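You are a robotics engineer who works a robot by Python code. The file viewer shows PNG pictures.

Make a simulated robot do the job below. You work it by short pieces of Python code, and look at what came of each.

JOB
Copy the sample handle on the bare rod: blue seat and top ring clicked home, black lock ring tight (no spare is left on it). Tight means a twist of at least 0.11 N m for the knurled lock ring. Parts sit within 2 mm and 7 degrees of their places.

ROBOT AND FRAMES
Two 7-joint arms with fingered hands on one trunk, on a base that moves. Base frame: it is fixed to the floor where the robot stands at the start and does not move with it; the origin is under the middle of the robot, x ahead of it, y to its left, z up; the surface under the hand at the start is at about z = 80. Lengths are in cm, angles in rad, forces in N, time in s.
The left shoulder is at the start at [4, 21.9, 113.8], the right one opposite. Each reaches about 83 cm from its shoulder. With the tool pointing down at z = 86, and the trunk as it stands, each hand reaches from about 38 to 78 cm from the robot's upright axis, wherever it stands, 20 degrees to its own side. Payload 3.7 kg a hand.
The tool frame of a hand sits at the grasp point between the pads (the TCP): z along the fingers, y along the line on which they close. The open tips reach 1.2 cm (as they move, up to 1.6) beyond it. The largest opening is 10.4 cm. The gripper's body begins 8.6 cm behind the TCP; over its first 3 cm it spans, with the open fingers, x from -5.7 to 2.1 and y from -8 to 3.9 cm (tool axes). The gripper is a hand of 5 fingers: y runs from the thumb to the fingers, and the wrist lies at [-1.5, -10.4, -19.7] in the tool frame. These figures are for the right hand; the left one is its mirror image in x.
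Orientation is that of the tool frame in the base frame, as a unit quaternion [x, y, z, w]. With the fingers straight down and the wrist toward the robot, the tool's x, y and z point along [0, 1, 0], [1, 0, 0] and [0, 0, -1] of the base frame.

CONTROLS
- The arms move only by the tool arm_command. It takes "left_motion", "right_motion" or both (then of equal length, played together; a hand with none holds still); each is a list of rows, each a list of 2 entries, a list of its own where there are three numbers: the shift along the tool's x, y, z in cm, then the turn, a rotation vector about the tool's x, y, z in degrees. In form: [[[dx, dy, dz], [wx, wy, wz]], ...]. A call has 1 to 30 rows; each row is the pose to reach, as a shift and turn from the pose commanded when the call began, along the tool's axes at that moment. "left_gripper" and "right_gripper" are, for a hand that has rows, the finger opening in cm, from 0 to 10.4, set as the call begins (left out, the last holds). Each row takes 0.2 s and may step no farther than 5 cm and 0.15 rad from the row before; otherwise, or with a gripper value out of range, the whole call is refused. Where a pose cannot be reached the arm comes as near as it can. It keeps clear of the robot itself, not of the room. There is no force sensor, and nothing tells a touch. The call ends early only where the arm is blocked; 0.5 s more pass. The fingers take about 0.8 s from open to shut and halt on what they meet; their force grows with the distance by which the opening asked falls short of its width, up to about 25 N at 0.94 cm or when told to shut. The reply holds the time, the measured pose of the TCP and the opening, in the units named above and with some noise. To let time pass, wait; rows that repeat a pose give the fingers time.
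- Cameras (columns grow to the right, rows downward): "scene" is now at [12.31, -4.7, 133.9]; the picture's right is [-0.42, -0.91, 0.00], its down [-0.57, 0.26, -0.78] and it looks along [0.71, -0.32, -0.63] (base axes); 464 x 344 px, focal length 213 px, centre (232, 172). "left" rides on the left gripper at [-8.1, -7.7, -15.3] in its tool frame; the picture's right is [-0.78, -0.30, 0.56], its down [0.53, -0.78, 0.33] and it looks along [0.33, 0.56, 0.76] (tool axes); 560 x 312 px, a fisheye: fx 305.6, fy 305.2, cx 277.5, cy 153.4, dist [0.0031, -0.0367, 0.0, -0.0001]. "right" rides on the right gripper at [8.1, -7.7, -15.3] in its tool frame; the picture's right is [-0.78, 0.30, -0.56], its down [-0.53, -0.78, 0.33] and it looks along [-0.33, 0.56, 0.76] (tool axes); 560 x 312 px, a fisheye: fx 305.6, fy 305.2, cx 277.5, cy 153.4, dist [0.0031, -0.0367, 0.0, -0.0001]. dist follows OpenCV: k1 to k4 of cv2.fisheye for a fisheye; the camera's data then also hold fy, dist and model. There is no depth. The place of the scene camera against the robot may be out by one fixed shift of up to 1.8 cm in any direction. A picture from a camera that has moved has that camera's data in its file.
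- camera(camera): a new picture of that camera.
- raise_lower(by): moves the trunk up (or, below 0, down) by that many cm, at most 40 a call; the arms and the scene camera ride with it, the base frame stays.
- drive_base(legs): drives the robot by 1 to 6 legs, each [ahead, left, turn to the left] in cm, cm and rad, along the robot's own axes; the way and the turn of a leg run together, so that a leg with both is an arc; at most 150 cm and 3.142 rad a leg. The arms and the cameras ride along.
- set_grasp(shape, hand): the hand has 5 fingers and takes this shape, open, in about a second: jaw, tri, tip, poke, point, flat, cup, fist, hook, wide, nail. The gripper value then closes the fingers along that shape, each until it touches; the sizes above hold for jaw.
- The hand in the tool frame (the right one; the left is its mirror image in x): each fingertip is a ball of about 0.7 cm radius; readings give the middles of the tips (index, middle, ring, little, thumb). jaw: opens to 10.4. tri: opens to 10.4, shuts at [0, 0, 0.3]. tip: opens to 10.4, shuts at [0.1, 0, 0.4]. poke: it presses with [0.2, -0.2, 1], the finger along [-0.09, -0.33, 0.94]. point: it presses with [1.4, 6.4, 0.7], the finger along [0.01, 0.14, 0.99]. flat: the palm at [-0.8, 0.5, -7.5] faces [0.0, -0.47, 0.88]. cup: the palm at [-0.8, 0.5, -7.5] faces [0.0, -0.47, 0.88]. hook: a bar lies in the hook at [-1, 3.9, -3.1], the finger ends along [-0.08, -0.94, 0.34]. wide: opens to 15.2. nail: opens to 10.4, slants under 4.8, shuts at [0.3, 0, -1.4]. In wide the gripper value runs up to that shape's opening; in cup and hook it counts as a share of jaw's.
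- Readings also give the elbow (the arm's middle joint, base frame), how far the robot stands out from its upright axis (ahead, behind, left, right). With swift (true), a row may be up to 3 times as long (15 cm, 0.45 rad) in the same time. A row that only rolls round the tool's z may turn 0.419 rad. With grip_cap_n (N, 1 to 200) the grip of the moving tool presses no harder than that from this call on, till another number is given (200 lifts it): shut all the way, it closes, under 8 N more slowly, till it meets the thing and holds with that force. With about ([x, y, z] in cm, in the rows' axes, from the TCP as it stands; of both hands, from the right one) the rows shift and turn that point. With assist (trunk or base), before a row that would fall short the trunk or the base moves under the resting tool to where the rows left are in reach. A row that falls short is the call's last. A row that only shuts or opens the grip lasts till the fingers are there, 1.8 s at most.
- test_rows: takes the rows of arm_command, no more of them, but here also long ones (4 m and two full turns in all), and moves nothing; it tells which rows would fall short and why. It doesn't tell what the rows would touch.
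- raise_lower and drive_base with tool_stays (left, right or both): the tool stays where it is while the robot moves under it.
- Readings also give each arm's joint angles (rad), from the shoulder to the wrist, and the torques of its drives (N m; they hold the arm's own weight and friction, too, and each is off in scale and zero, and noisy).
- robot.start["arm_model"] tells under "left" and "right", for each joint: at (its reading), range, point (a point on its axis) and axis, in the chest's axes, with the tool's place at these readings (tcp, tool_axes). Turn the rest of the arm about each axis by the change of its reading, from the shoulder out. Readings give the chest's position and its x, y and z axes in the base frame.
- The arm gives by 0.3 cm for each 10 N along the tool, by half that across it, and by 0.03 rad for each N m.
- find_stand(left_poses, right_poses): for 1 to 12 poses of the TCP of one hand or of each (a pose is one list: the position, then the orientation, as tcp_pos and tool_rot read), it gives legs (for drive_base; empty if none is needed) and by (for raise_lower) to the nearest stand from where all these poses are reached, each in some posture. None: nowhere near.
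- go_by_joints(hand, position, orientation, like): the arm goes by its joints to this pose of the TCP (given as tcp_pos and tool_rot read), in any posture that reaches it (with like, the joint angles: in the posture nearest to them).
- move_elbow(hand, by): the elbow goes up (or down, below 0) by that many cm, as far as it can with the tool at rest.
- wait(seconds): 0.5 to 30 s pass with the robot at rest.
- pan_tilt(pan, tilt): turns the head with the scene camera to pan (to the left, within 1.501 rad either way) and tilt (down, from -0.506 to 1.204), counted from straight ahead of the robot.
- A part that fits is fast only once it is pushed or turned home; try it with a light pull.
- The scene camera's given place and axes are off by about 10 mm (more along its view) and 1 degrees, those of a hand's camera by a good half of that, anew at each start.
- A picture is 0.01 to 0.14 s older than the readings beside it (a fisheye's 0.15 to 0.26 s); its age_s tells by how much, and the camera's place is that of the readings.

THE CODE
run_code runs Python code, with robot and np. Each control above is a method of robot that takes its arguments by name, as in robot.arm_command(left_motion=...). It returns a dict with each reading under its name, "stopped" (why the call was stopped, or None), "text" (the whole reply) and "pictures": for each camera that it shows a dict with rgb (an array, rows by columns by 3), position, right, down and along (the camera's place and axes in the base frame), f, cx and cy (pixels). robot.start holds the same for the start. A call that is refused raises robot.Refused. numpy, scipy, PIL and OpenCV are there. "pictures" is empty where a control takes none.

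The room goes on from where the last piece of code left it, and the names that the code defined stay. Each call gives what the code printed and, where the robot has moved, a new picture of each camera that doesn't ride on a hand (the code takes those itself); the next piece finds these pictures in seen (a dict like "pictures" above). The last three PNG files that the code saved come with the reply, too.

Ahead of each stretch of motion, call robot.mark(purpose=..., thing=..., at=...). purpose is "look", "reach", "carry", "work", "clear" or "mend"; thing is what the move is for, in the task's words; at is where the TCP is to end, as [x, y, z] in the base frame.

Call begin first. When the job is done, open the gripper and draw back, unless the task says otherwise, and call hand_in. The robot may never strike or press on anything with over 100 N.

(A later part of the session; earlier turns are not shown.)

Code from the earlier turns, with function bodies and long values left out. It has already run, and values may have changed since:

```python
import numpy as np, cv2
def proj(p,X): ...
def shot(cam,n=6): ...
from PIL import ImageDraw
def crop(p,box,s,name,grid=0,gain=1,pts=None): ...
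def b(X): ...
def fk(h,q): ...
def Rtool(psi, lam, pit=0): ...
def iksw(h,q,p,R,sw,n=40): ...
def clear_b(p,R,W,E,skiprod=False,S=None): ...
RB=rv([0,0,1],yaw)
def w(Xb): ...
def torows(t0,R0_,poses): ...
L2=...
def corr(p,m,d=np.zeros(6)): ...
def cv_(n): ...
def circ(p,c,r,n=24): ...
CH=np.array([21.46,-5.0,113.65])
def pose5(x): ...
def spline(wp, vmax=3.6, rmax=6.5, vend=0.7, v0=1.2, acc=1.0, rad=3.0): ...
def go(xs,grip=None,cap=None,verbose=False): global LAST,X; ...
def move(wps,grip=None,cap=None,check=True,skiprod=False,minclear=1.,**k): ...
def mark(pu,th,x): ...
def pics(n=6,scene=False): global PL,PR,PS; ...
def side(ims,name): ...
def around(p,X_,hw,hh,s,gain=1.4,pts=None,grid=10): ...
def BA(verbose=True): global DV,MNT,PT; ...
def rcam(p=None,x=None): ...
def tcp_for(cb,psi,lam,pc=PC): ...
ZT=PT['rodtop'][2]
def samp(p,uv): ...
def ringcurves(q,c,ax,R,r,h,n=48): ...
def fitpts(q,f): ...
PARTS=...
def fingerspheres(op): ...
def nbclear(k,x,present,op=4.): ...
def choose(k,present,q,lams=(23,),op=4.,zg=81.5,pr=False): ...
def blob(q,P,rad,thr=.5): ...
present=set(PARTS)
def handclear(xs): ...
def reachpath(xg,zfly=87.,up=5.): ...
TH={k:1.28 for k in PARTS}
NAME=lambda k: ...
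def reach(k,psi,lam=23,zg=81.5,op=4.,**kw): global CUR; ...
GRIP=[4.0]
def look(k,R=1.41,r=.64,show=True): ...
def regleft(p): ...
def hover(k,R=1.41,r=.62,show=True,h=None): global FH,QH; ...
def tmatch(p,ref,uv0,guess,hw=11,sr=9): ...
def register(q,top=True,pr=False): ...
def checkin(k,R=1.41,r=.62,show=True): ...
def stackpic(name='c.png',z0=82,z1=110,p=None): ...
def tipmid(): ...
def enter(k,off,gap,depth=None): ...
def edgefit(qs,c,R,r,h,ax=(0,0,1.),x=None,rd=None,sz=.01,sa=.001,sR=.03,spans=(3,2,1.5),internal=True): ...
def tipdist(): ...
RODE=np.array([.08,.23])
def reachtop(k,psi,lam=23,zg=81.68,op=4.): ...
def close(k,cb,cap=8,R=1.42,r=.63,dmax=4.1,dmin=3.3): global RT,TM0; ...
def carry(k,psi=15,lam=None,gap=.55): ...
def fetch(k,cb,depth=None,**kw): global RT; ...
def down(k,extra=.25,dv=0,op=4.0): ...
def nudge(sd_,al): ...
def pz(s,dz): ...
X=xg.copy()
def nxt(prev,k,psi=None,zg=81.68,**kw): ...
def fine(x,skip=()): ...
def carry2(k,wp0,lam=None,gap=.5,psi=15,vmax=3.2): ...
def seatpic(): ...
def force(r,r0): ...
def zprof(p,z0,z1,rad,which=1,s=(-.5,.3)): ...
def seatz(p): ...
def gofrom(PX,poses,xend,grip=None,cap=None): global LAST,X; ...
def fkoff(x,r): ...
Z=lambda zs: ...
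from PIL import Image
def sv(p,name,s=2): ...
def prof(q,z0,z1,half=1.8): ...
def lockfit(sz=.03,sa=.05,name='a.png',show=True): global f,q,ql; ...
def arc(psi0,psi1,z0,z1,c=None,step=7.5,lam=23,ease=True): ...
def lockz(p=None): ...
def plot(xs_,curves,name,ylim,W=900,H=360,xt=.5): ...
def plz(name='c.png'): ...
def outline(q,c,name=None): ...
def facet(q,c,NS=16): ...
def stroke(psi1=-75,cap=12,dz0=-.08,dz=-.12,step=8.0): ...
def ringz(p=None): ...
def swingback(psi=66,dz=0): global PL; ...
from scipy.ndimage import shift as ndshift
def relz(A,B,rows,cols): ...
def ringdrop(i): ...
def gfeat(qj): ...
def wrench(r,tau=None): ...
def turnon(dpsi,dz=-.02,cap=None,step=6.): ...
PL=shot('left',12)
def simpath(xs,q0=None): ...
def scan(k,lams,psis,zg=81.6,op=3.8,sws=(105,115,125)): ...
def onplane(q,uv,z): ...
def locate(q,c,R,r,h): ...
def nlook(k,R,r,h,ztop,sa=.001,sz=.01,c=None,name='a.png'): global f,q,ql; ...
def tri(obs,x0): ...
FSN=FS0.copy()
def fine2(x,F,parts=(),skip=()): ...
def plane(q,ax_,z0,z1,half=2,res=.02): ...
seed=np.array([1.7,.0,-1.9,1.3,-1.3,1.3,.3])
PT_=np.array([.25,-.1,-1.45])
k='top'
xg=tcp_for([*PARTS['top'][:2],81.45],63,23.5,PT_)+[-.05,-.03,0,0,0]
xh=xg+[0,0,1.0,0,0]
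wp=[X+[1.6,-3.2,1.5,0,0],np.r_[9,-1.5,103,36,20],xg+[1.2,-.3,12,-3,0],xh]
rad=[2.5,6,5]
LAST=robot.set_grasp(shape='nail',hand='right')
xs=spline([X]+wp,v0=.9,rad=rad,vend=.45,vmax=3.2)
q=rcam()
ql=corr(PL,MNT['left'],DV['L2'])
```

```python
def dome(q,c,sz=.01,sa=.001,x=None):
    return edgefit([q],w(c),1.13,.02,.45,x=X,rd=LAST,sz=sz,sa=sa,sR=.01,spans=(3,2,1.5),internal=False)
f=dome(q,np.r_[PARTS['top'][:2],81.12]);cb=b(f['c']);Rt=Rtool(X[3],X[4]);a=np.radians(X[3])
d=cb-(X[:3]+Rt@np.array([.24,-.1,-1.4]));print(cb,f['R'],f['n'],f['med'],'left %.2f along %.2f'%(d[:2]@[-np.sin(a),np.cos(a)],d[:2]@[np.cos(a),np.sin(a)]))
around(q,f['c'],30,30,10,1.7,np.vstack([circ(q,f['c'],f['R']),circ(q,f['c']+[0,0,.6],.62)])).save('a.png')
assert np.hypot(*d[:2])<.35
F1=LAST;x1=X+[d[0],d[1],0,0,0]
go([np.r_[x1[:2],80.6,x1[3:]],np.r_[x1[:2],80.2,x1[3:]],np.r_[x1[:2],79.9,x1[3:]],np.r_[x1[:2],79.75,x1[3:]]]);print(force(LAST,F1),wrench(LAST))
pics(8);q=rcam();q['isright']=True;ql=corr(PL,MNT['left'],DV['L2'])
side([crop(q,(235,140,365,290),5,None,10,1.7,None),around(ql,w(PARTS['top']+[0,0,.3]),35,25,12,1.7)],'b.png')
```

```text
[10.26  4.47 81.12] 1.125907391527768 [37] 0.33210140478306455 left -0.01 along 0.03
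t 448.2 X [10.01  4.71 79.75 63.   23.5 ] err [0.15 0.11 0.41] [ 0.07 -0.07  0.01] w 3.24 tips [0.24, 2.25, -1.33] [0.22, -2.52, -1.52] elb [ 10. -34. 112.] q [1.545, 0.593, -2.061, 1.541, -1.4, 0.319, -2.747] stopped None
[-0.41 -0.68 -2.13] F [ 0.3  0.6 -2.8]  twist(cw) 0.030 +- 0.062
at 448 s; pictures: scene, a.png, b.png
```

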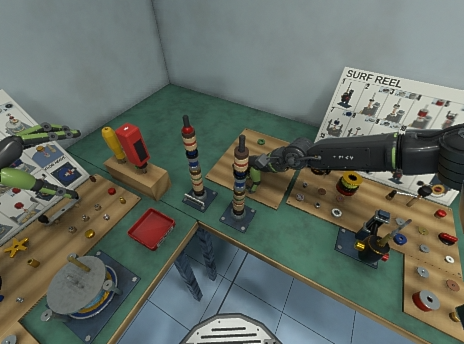

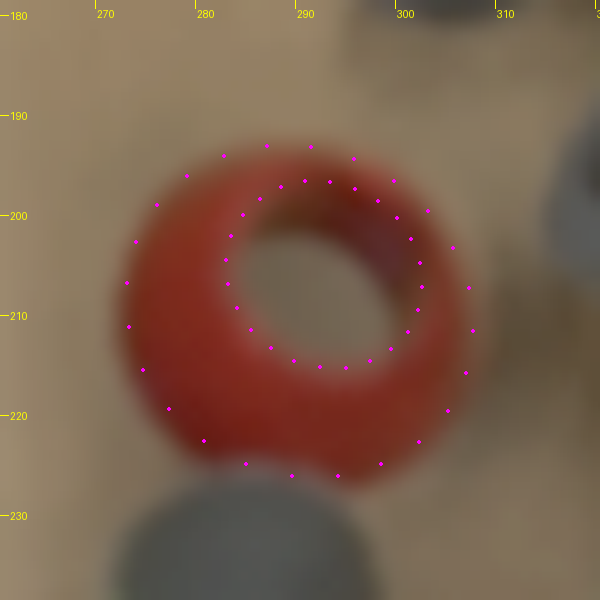

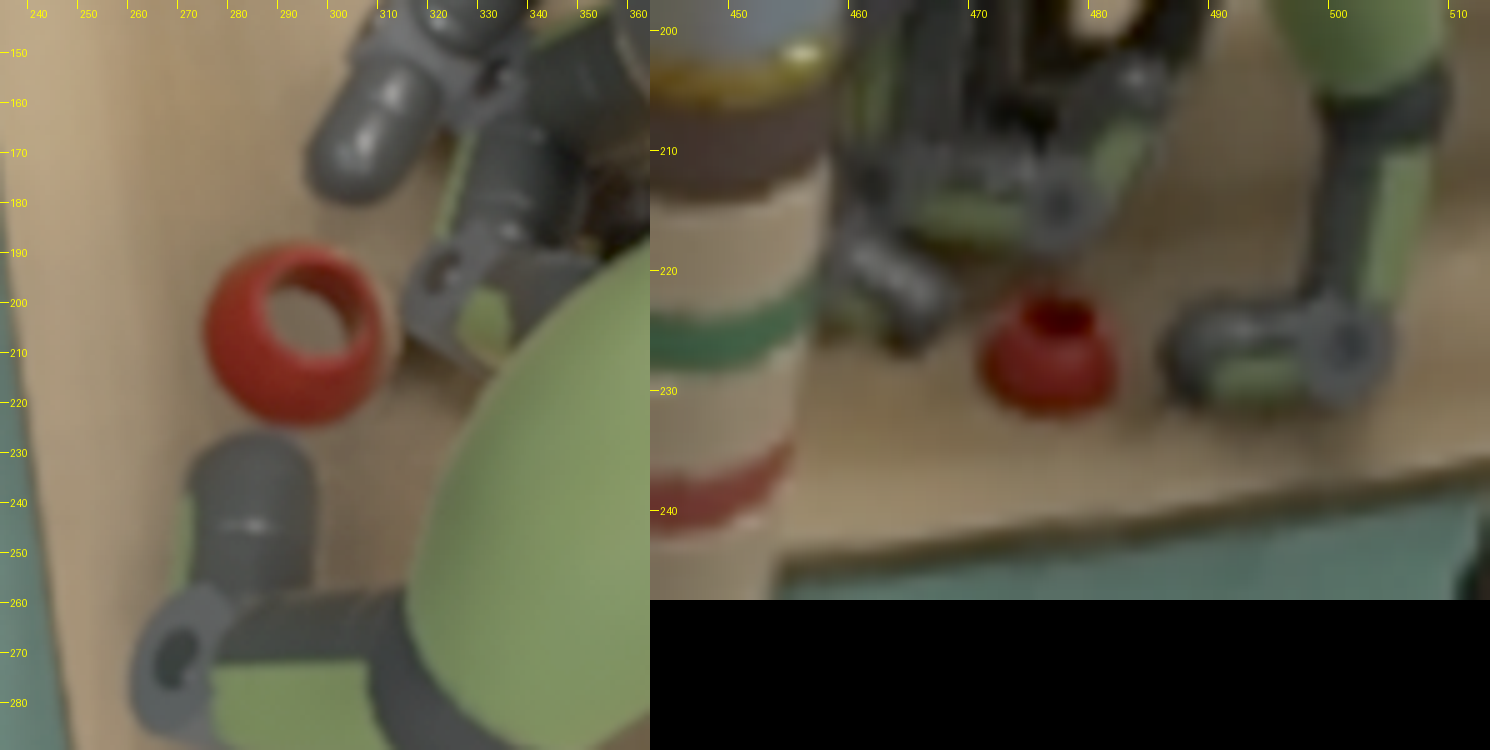

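```python
go([X+[-.04,-.02,-.12,0,0],X+[-.04,-.02,-.12,0,0]],grip=0,cap=5);GRIP[0]=0;print('tipdist %.2f'%tipdist(),wrench(LAST))
pics(8);q=rcam();q['isright']=True;ql=corr(PL,MNT['left'],DV['L2']);qA=dict(q)
side([crop(q,(255,160,345,260),7,None,10,1.7,None),around(ql,w(PARTS['top']+[0,0,.3]),22,18,18,1.7)],'b.png')
```

```text
t 449.1 X [ 9.97  4.69 79.63 63.   23.5 ] err [0.08 0.15 0.43] [ 0.07 -0.09  0.06] w 2.26 tips [0.35, 1.57, -1.38] [0.38, -2.16, -1.6] elb [ 10. -34. 112.] q [1.543, 0.592, -2.061, 1.539, -1.4, 0.318, -2.749] stopped None
tipdist 3.74 F [ 0.3 -0.4 -3.5]  twist(cw) -0.004 +- 0.062
at 449 s; pictures: scene, b.png
```

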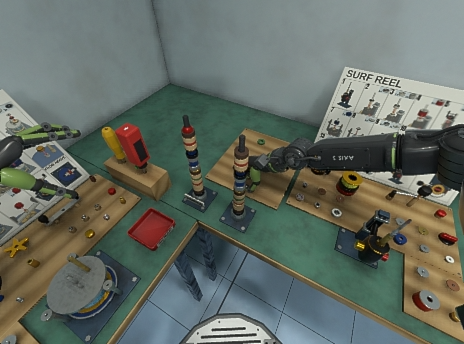

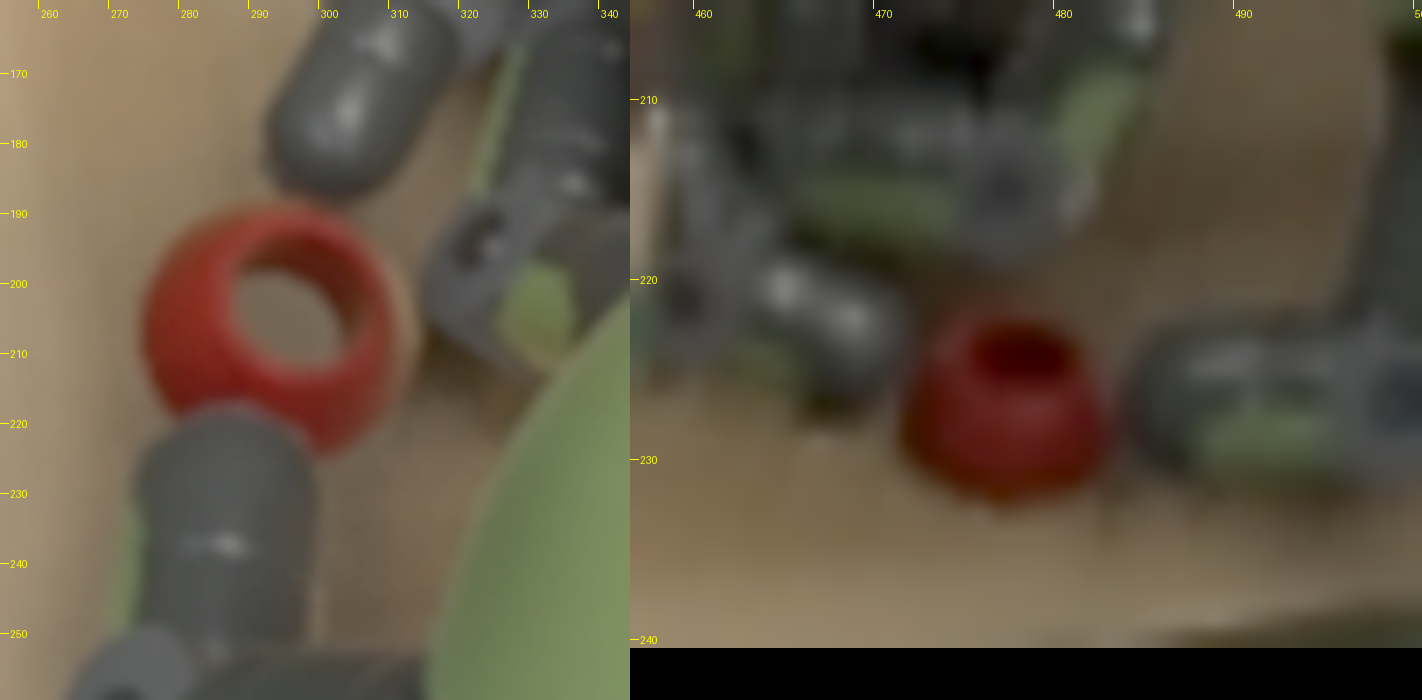

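```python
go([X],grip=0,cap=5);print('tipdist %.2f'%tipdist(),wrench(LAST))
pics(8);q=rcam();q['isright']=True;ql=corr(PL,MNT['left'],DV['L2']);qA=dict(q)
side([crop(q,(255,160,345,260),7,None,10,1.7,None),around(ql,w(PARTS['top']+[0,0,.3]),22,18,18,1.7)],'b.png')
```

```text
t 449.8 X [ 9.97  4.69 79.63 63.   23.5 ] err [0.05 0.13 0.45] [ 0.08 -0.32  0.04] w 1.89 tips [0.37, 1.56, -1.37] [0.47, -1.86, -1.47] elb [ 10. -34. 112.] q [1.545, 0.592, -2.063, 1.541, -1.403, 0.316, -2.745] stopped None
tipdist 3.42 F [ 0.3  0.3 -3. ]  twist(cw) 0.004 +- 0.062
at 450 s; pictures: scene, b.png
```

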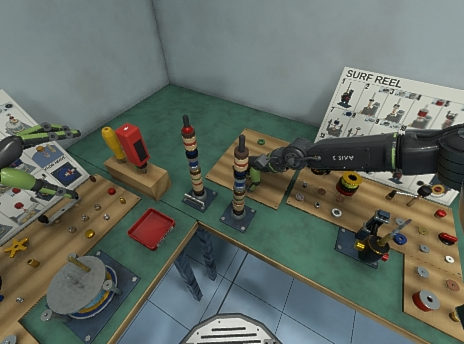

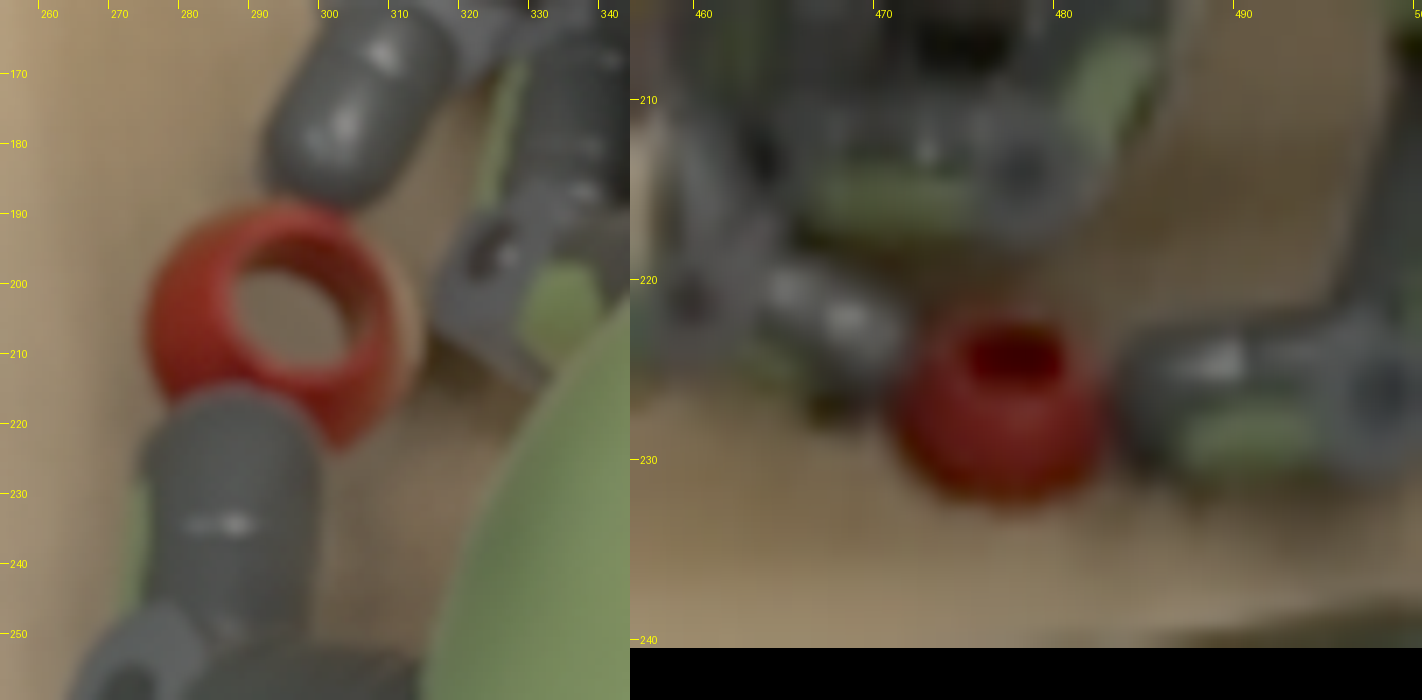

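```python
f=dome(q,np.r_[10.26,4.47,80.8],sz=.05);print(b(f['c']),Rtool(X[3],X[4]).T@(b(f['c'])-X[:3]),f['n'],f['med'])
go([X+[0,0,.12,0,0],X+[0,0,.22,0,0],X+[0,0,.22,0,0]]);print('tipdist %.2f'%tipdist(),wrench(LAST))
pics(8);q=rcam();q['isright']=True;ql=corr(PL,MNT['left'],DV['L2']);qB=dict(q)
side([crop(q,(255,160,345,260),7,None,10,1.7,None),around(ql,w(PARTS['top']+[0,0,.3]),22,18,18,1.7)],'b.png')
```

```text
[10.2  4.3 80.8] [ 0.11 -0.24 -1.23] [27] 0.3200827742266977
t 450.5 X [ 9.97  4.69 79.85 63.   23.5 ] err [0.03 0.12 0.25] [ 0.19 -0.31  0.02] w 1.86 tips [0.37, 1.56, -1.37] [0.47, -1.86, -1.47] elb [ 10. -34. 112.] q [1.546, 0.593, -2.065, 1.545, -1.407, 0.314, -2.74] stopped None
tipdist 3.42 F [-0.4 -0.4 -1.6]  twist(cw) -0.021 +- 0.062
at 451 s; pictures: scene, b.png
```

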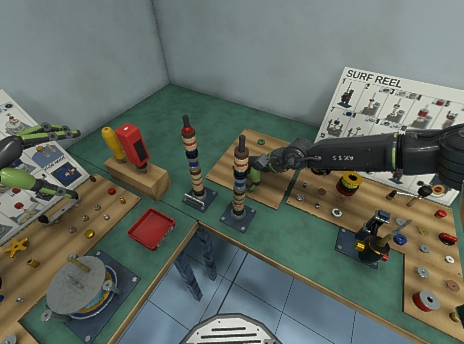

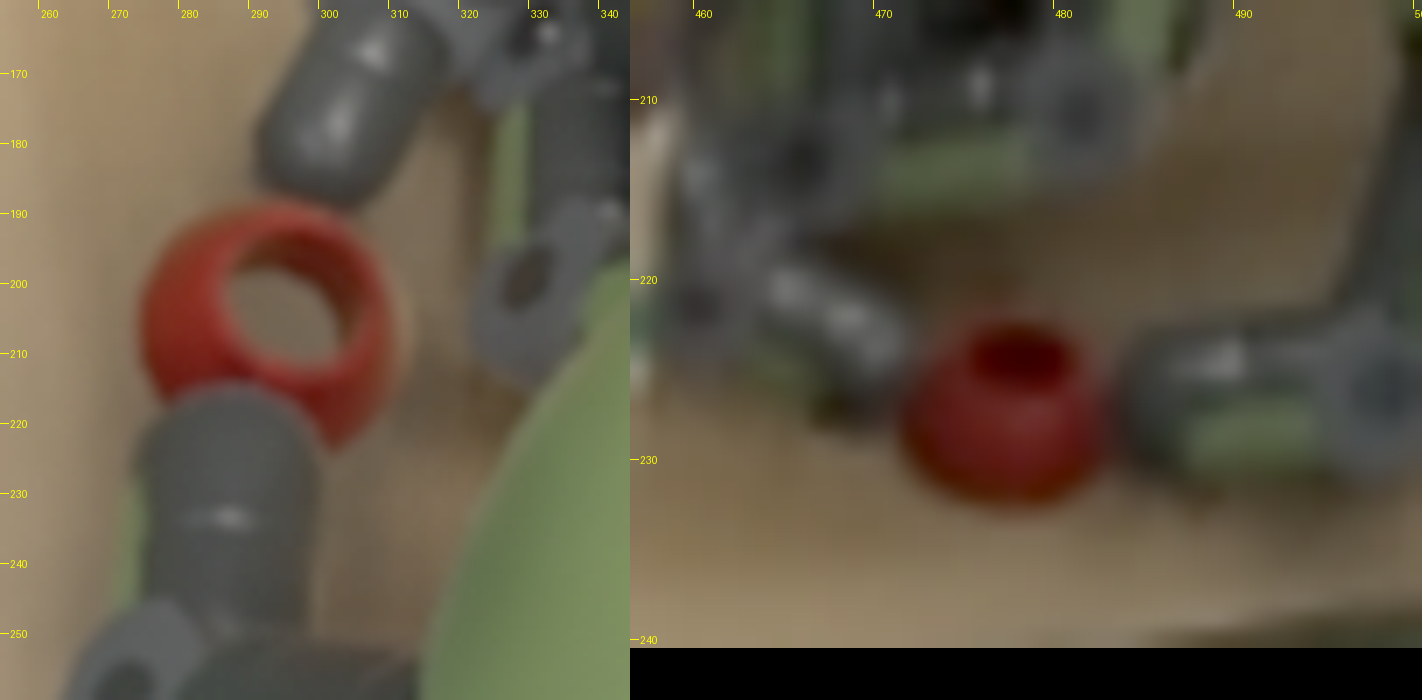

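```python
mark('carry','red top ring onto the bare rod',np.r_[RODE,108.5])
go([X+[0,0,.4,0,0],X+[0,0,1.1,0,0]]);print('tipdist %.2f'%tipdist(),wrench(LAST))
pics(8);q=rcam();q['isright']=True;ql=corr(PL,MNT['left'],DV['L2']);qC=dict(q)
side([crop(q,(255,160,345,260),7,None,10,1.7,None),around(ql,w(PARTS['top']+[0,0,.3]),22,18,18,1.7)],'b.png')
```

```text
t 451.4 X [ 9.97  4.69 80.95 63.   23.5 ] err [0.01 0.14 0.24] [-0.04 -0.21  0.07] w 1.88 tips [0.27, 1.47, -1.28] [0.26, -1.89, -1.49] elb [ 10. -34. 113.] q [1.569, 0.6, -2.063, 1.562, -1.408, 0.332, -2.724] stopped None
tipdist 3.37 F [-0.1 -1.1  1.5]  twist(cw) -0.051 +- 0.061
at 451 s; pictures: scene, b.png
```

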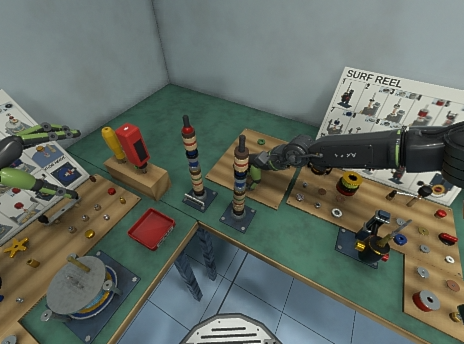

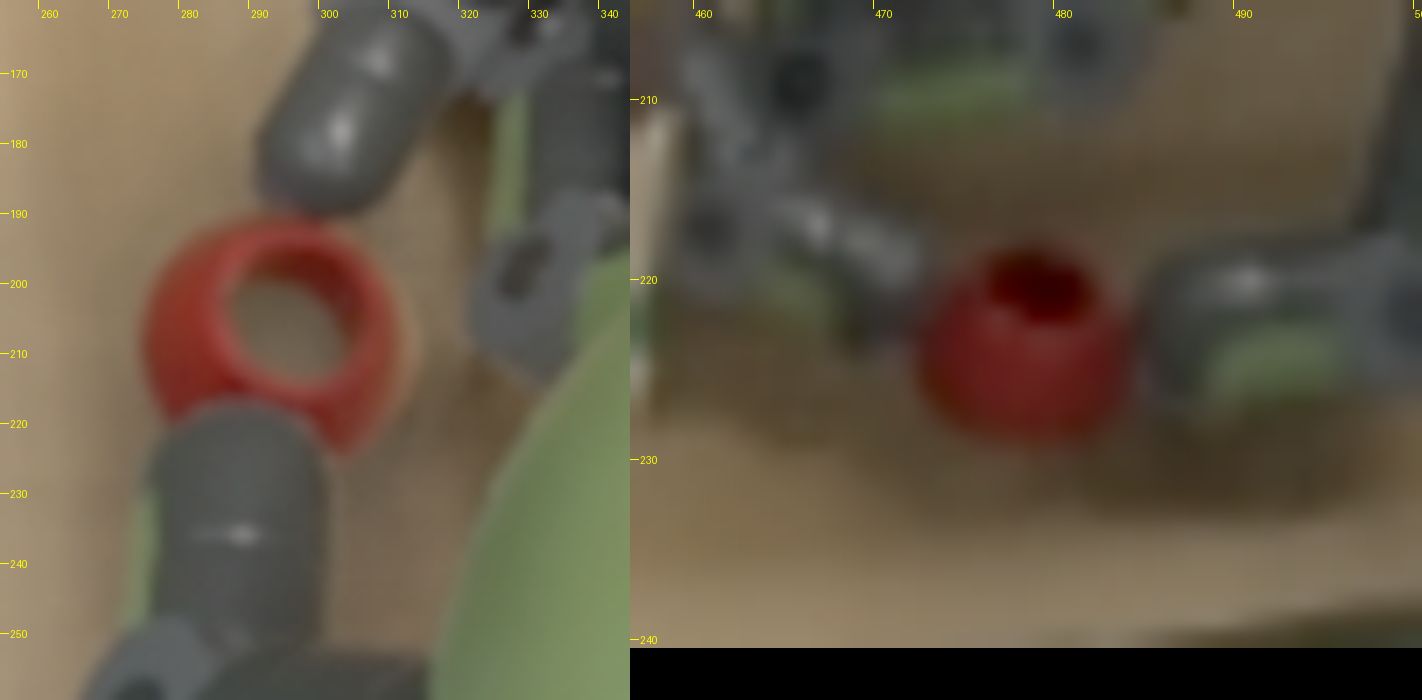

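```python
LAST=robot.wait(seconds=2);print(LAST['right_fingertips'])
pics(8);q=rcam();q['isright']=True;ql=corr(PL,MNT['left'],DV['L2']);qD=dict(q)
side([crop(qC,(265,175,325,235),10,None,10,1.7,None),crop(q,(265,175,325,235),10,None,10,1.7,None)],'b.png')
A=qC['rgb'][185:228,270:315].astype(float);B=q['rgb'][185:228,270:315].astype(float)
print(min((np.abs(ndshift(B,(dy,dx,0),order=1,mode='nearest')-A)[3:-3,3:-3].mean(),dx,dy) for dx in np.arange(-1,1.01,.1) for dy in np.arange(-1,1.01,.1)))
```

```text
[[0.27, 1.47, -1.28], [-0.96, -0.38, -5.33], [-2.55, -0.62, -6.13], [-3.7, -0.64, -6.76], [0.26, -1.89, -1.49]]
(np.float64(2.1157311157311165), np.float64(0.19999999999999973), np.float64(-0.20000000000000018))
at 453 s; pictures: scene, b.png
```

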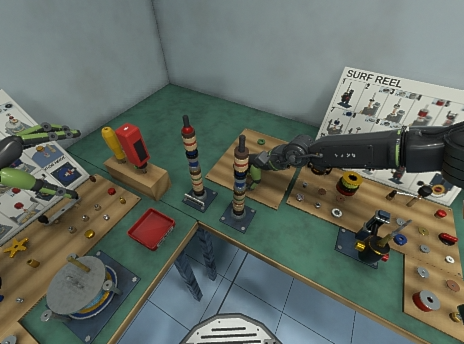

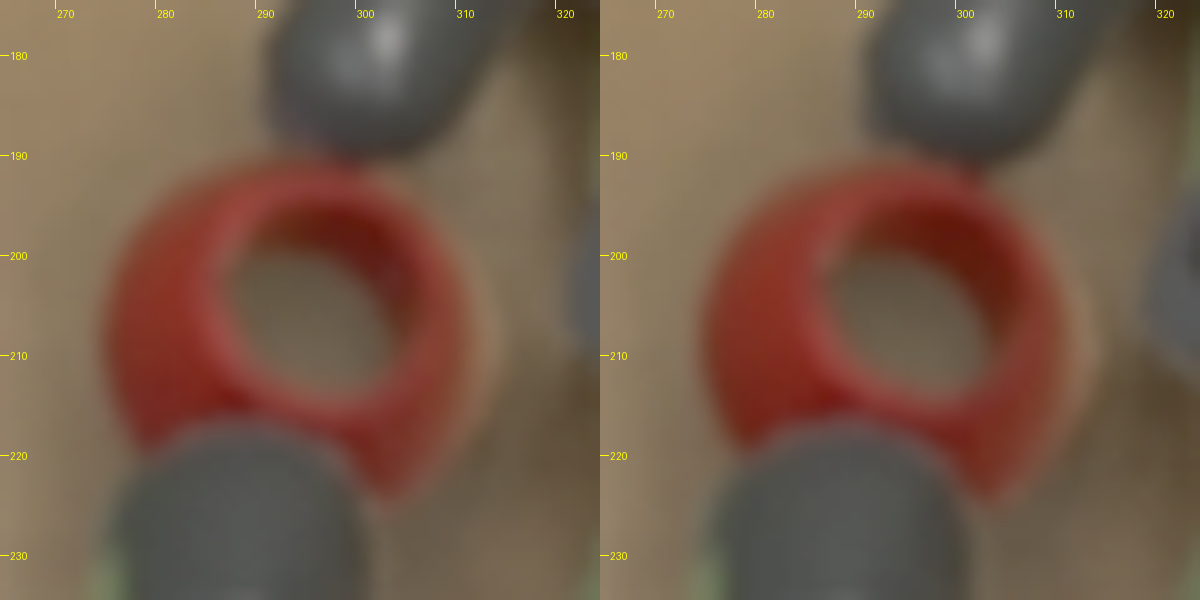

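```python
ringcurves0=ringcurves
def ringcurves(q,c,ax,R,r,h,n=48):
    N,C=ringcurves0(q,c,ax,R,r,h,n)
    if R<1.2: C[0]=C[0]-.6*np.array(ax)
    return N,C
TH['top']=1.05
c0=X[:3]+Rtool(X[3],X[4])@np.array([.11,-.24,-1.23])+[0,0,.6]
f=edgefit([q],w(c0),1.13,.62,1.05,x=X,rd=LAST,sz=.1,sa=.08,sR=.02,spans=(3,2,1.5),internal=False);RT=Rtool(X[3],X[4]).T@(b(f['c'])-X[:3]);ab=RB.T@f['ax'];a=np.radians(X[3])
print(RT,'tilt left %.3f along %.3f'%(ab[:2]@[-np.sin(a),np.cos(a)],ab[:2]@[np.cos(a),np.sin(a)]),f['R'],f['r'],f['h'],f['n'],f['med']);TM0=tipmid()
around(q,f['c'],28,28,10,1.7,fitpts(q,f)).save('b.png')
present.discard('top');xh=tcp_for([RODE[0]-.03,RODE[1]+.03,ZT+1.05+.55],15,23.5,RT)
wp=[X+[1.2,-.3,13,-2,0],np.r_[10,1,106,45,23.5],np.r_[4,.5,xh[2]+3,22,23.5],xh+[0,0,2,0,0],xh];rad=[6,5,4,1.5]
xs=spline([X]+wp,v0=.7,rad=rad,vend=.45,vmax=2.8);cl=[fine2(x,FSN)[0] for x in xs];print(len(xs),cl);print(simpath(xs[:-5]))
```

```text
[ 0.31 -0.39 -1.83] tilt left -0.023 along -0.040 1.1480872550160726 0.6254886251553041 1.0454599687036172 [61] 0.23928351758150893
19 [2.0, 2.1, 2.3, 3.3, 3.6, 4.7, 6.2, 6.1, 5.8, 5.5, 5.2, 4.1, 3.3, 3.1, 3.0, 2.7, 2.6, 1.9, 1.4]
('ikerr 0.000 minq6 0.35 margin 0.28 maxdq 0.18', array([ 2.43,  0.68, -2.09,  2.08, -1.6 ,  0.87, -1.48]), (np.float64(2.3), 'stack2'))
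at 453 s; pictures: b.png
```

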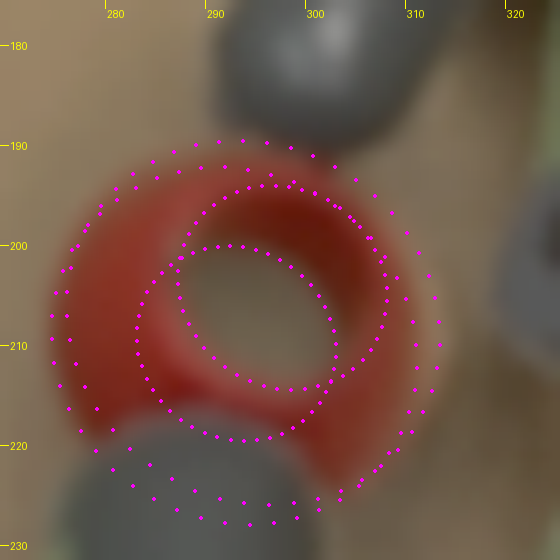

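```python
mark('carry','red top ring onto the bare rod',xh);move(wp,v0=.7,rad=rad,vend=.45,vmax=2.8,skiprod=True,minclear=1.);print('tipdist %.2f'%tipdist())
edgefit0=edgefit
def edgefit(*a_,**k_):
    if a_[2]<1.2: k_['internal']=False
    return edgefit0(*a_,**k_)
off,gap=hover('top',R=1.14,r=.625)
```

```text
rows 19 clear (2.0, 'stack2', array([10.,  5., 82., 63., 24.]))
t 458.1 X [  0.31   0.79 108.58  15.    23.5 ] err [-0.05  0.05  0.03] [-0.07 -0.52  0.3 ] w 1.7 tips [0.27, 1.47, -1.28] [0.42, -2.01, -1.47] elb [  0. -37. 136.] q [2.52, 0.508, -2.079, 2.238, -1.703, 1.005, -0.951] stopped None
tipdist 3.49
reg 5 [-0.03  0.02 -0.01] [-0.19 -0.24  0.43] res 0.32 sc 0.97
ring top [  0.13   0.44 110.17] tilt [-0.03  0.03] gap 0.33 corr [-0.07 -0.19] rodlat [ 0.03 -0.04 -0.38] R r h 1.14 0.63 1.05 [70, 18] 0.29 dzL 0.02
at 458 s; pictures: scene, a.png
```

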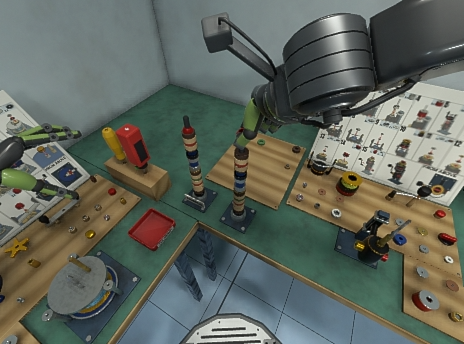

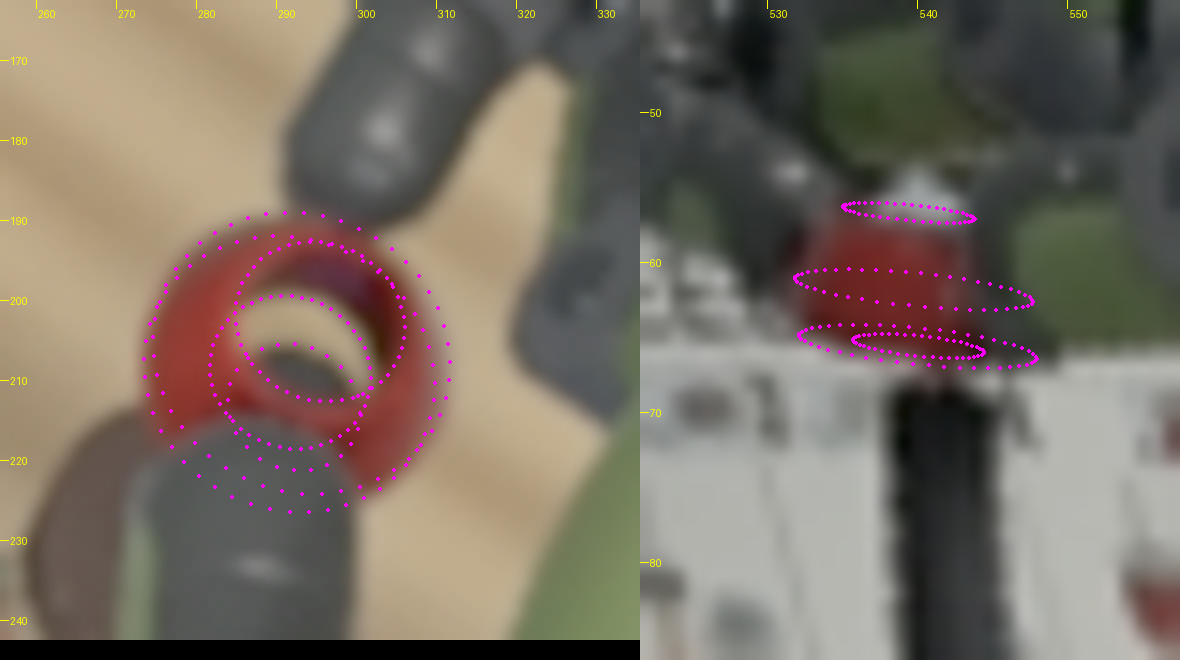

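```python
F1=LAST;x1=X+[-.10,-.20,0,0,0]
go([x1,x1+[0,0,-.12,0,0],x1+[0,0,-.4,0,0],x1+[0,0,-.75,0,0],x1+[0,0,-1.1,0,0]]);f=checkin('top',R=1.14,r=.625);print('tipdist %.2f'%tipdist(),force(LAST,F1))
```

```text
t 459.5 X [  0.21   0.59 107.48  15.    23.5 ] err [0.04 0.05 0.16] [-0.08 -0.25  0.27] w 1.76 tips [0.27, 1.47, -1.28] [0.27, -1.94, -1.54] elb [  0. -37. 137.] q [2.517, 0.503, -2.103, 2.262, -1.742, 0.99, -0.911] stopped None
reg 6 [ 0.03  0.02 -0.01] [-0.27 -0.25  0.28] res 0.57 sc 0.93
ring top [ -0.08   0.24 109.28] tilt [ 0.01 -0.07] [56] 0.23
tipdist 3.42 [-1.07 -0.56 -1.18]
at 460 s; pictures: scene, b.png
```

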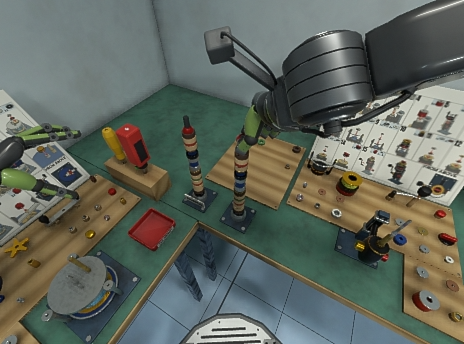

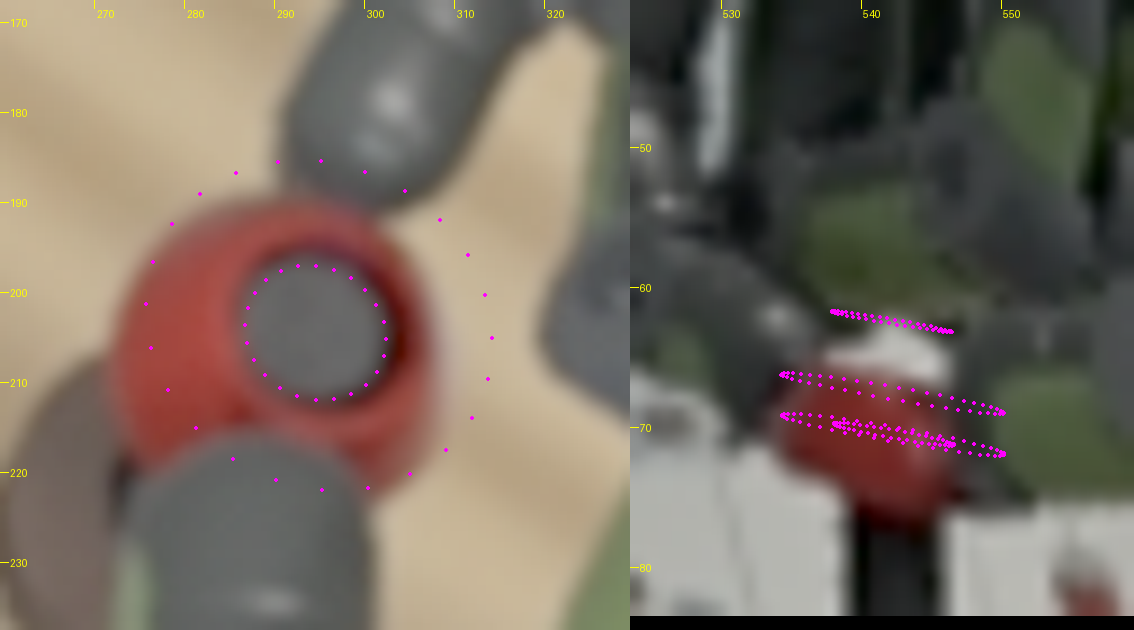

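```python
def toppic(name='a.png',n=12):
    global PL,ql
    PL=shot('left',n);ql=corr(PL,MNT['left'],DV['L2']);uv,sc=tmatch(ql,L2,(447.9,76),proj(ql,PT['samtop'])+[0,5],9,5);dd=uv-np.array([447.9,76]);ql=dict(cv_('L2'),rgb=ql['rgb']);ql['cx']+=dd[0];ql['cy']+=dd[1];ims=[];out=[]
    for ax_ in(PT['samtop'],w([*RODE,ZT])):
        I=plane(ql,ax_,103.5,109.5,half=2.5,res=.01);im=Image.fromarray((255*(np.clip(I,0,255)/255)**(1/1.6)).astype(np.uint8));d=ImageDraw.Draw(im)
        for z in np.arange(103.5,109.5,.5): y=(109.5-z)/.01;d.line([0,y,20,y],fill='yellow');d.text((22,y-5),'%.1f'%z,fill='yellow')
        ims.append(im);zs=np.arange(103.5,109.5,.01)[::-1][:len(I)];c=I[:,215:265].mean(1);red=c[:,0]-(c[:,1]+c[:,2])/2
        m=(zs>104.9)&(zs<108);hi=red[m].max();k_=np.where(m&(red>hi*.55))[0];tan=np.gradient(c.mean(1));mm=(zs>103.6)&(zs<104.4);g=np.maximum(tan*mm-.5*(tan*mm).max(),0)
        out.append('red %.2f..%.2f brown bottom %.2f'%(zs[k_[-1]],zs[k_[0]],(g*zs).sum()/g.sum()))
    side(ims,name);print('sample:',out[0],'| mine:',out[1])
xt=X+[.03,.03,-2.35,0,0];mark('carry','red top ring down onto the stack',xt);move([xt],skiprod=True,vmax=1.0,v0=.5,acc=.4,vend=.35,minclear=-1);F2=LAST
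print('tipdist %.2f'%tipdist(),force(LAST,F1));toppic()
```

```text
rows 4 clear (3.3, 'stack2', array([  0.,   1., 105.,  15.,  24.]))
t 460.6 X [  0.24   0.62 105.13  15.    23.5 ] err [-0.04 -0.02  0.3 ] [-0.17 -0.48  0.32] w 1.69 tips [0.27, 1.47, -1.28] [0.26, -1.75, -1.45] elb [  2. -36. 136.] q [2.464, 0.487, -2.128, 2.29, -1.841, 0.988, -0.831] stopped None
tipdist 3.22 [-0.53 -1.23  0.88]
sample: red 105.15..106.19 brown bottom 103.71 | mine: red 105.48..106.56 brown bottom 103.75
at 461 s; pictures: scene, a.png
```

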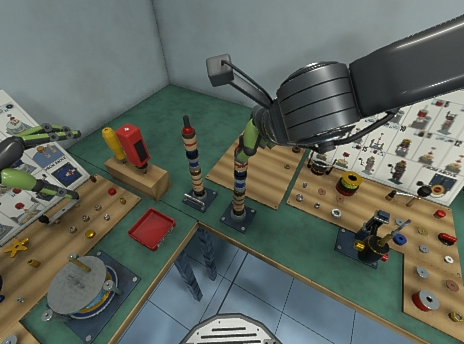

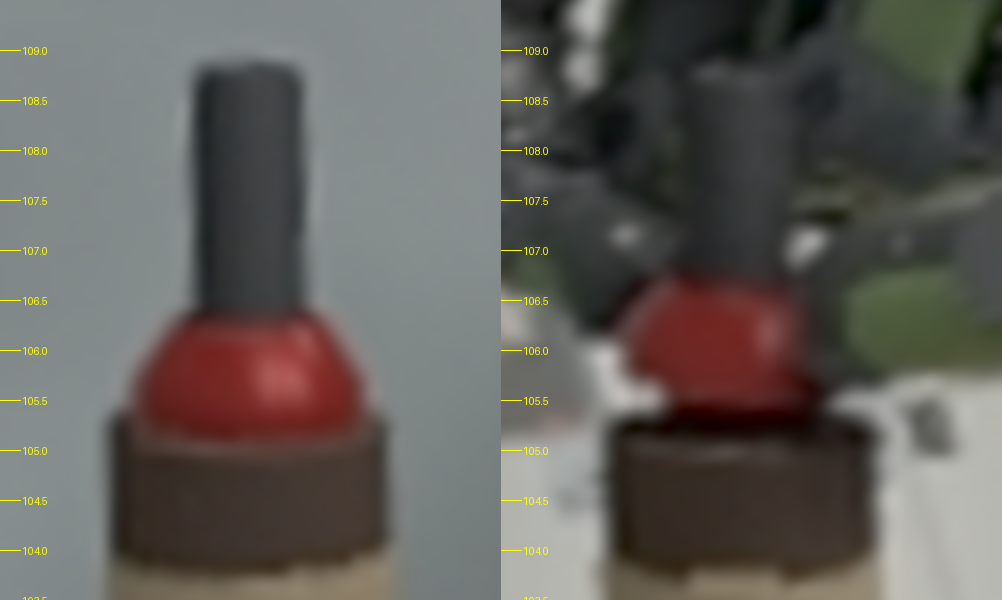

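```python
mark('work','red top ring: click it home',X+[0,0,-.4,0,0]);z0=X[2]
go(Z([z0-.2,z0-.4]));print('tipdist %.2f'%tipdist(),force(LAST,F2));toppic('a.png')
go(Z([z0-.65,z0-.9,z0-1.15,z0-1.3,z0-1.3]),grip=1.2,cap=12);GRIP[0]=1.2;print('tipdist %.2f'%tipdist(),force(LAST,F2),wrench(LAST));toppic('b.png')
```

```text
t 461.2 X [  0.24   0.62 104.73  15.    23.5 ] err [-0.09  0.05  0.28] [ 0.06 -0.57  0.36] w 1.69 tips [0.27, 1.47, -1.28] [0.26, -1.75, -1.45] elb [  1. -36. 135.] q [2.457, 0.485, -2.129, 2.293, -1.855, 0.988, -0.82] stopped None
tipdist 3.22 [-0.48  0.31 -2.01]
sample: red 105.14..106.20 brown bottom 103.71 | mine: red 105.22..106.31 brown bottom 103.76
t 462.3 X [  0.24   0.62 103.83  15.    23.5 ] err [-0.07 -0.12  1.07] [ 0.47 -0.73  0.3 ] w 1.75 tips [0.44, 1.53, -1.42] [0.48, -1.72, -1.57] elb [  1. -36. 135.] q [2.449, 0.485, -2.131, 2.3, -1.883, 0.991, -0.801] stopped None
tipdist 3.25 [ -1.34  -0.59 -12.1 ] F [ -1.7  -0.4 -12.9]  twist(cw) 0.245 +- 0.059
sample: red 105.18..106.22 brown bottom 103.79 | mine: red 105.22..106.24 brown bottom 103.81
at 462 s; pictures: scene, a.png, b.png
```

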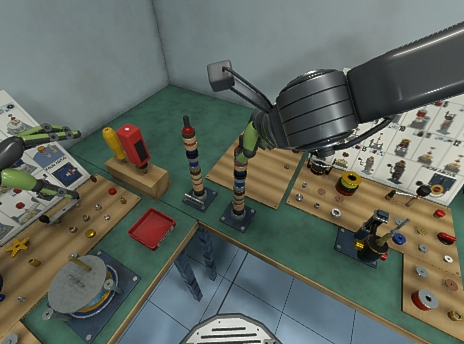

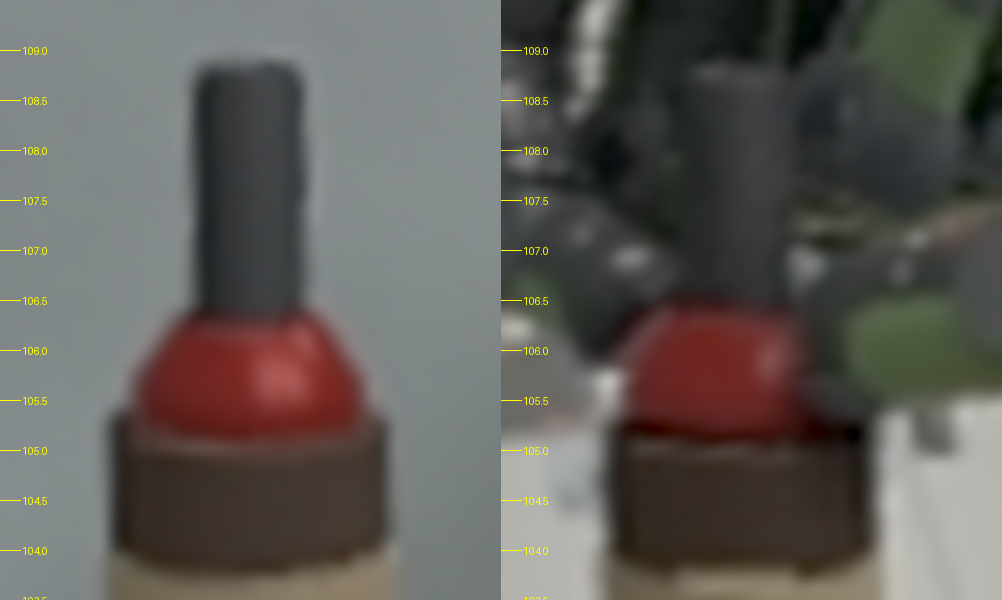

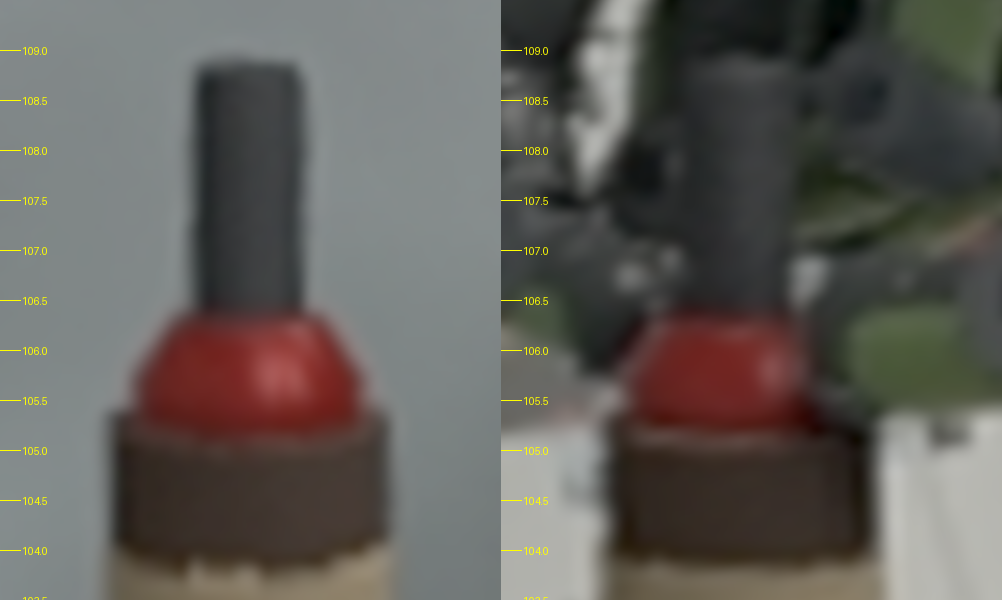

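```python
mark('work','red top ring: light pull to check the click',X+[0,0,1.1,0,0])
go(Z([104.2,104.55,104.65]),grip=0,cap=5);GRIP[0]=0;print('tipdist %.2f'%tipdist(),force(LAST,F2));toppic('a.png');F3=LAST
go(Z([104.8,104.97]));print('tipdist %.2f'%tipdist(),force(LAST,F2),force(LAST,F3));toppic('b.png')
```

```text
t 463.4 X [  0.24   0.62 104.65  15.    23.5 ] err [-0.06 -0.08  0.28] [ 0.09 -0.43  0.22] w 1.66 tips [0.24, 1.46, -1.35] [0.29, -1.86, -1.48] elb [  1. -36. 136.] q [2.464, 0.48, -2.14, 2.297, -1.859, 0.979, -0.812] stopped None
tipdist 3.32 [ 0.26  1.75 -4.38]
sample: red 105.18..106.24 brown bottom 103.71 | mine: red 105.20..106.23 brown bottom 103.80
t 464.3 X [  0.24   0.62 104.97  15.    23.5 ] err [-0.12 -0.04  0.04] [-0.12 -0.35  0.25] w 1.56 tips [0.24, 1.46, -1.35] [0.29, -1.86, -1.48] elb [  1. -36. 136.] q [2.466, 0.48, -2.138, 2.293, -1.848, 0.979, -0.819] stopped None
tipdist 3.32 [1.64 1.84 0.26] [1.38 0.08 4.63]
sample: red 105.15..106.22 brown bottom 103.71 | mine: red 105.17..106.19 brown bottom 103.75
at 464 s; pictures: scene, a.png, b.png
```

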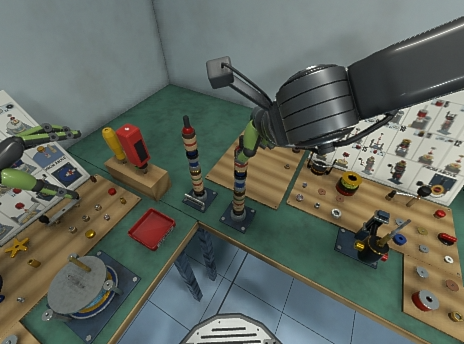

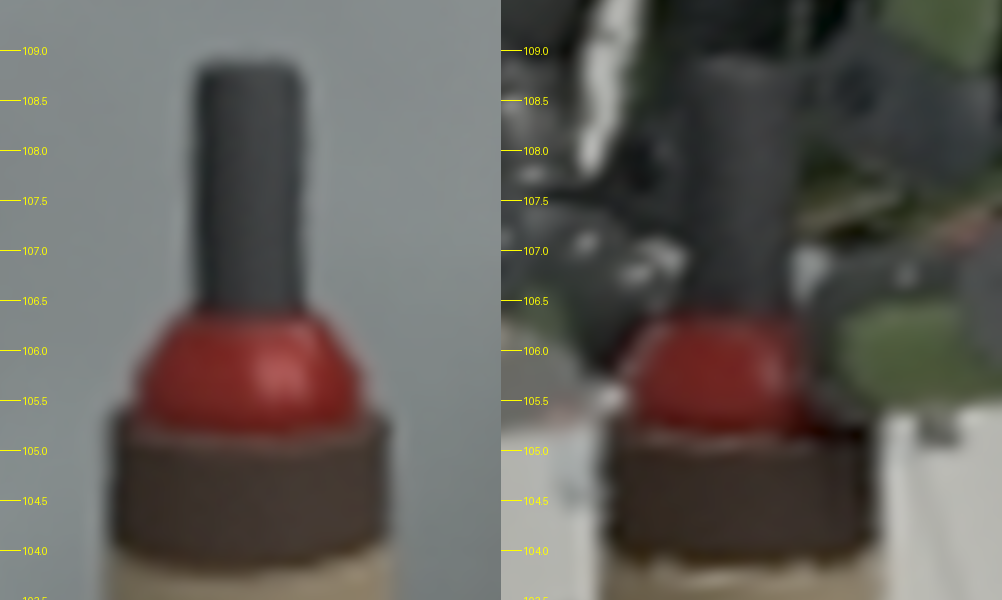

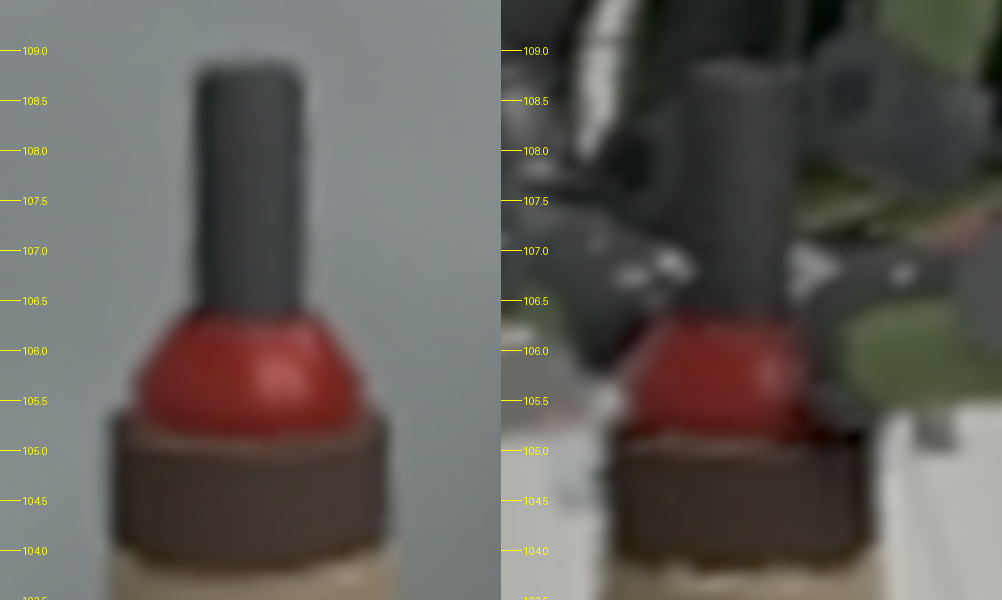

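```python
go(Z([105.13]));print('tipdist %.2f'%tipdist(),force(LAST,F2),wrench(LAST));toppic('b.png')
```

```text
t 464.8 X [  0.24   0.62 105.13  15.    23.5 ] err [-0.11 -0.02 -0.07] [-0.12 -0.35  0.25] w 1.53 tips [0.24, 1.46, -1.35] [0.33, -1.78, -1.47] elb [  1. -36. 136.] q [2.468, 0.48, -2.136, 2.292, -1.847, 0.979, -0.822] stopped None
tipdist 3.24 [1.87 0.42 2.75] F [2.7 1.1 2.1]  twist(cw) -0.104 +- 0.058
sample: red 105.15..106.22 brown bottom 103.72 | mine: red 105.16..106.18 brown bottom 103.74
at 465 s; pictures: scene, b.png
```

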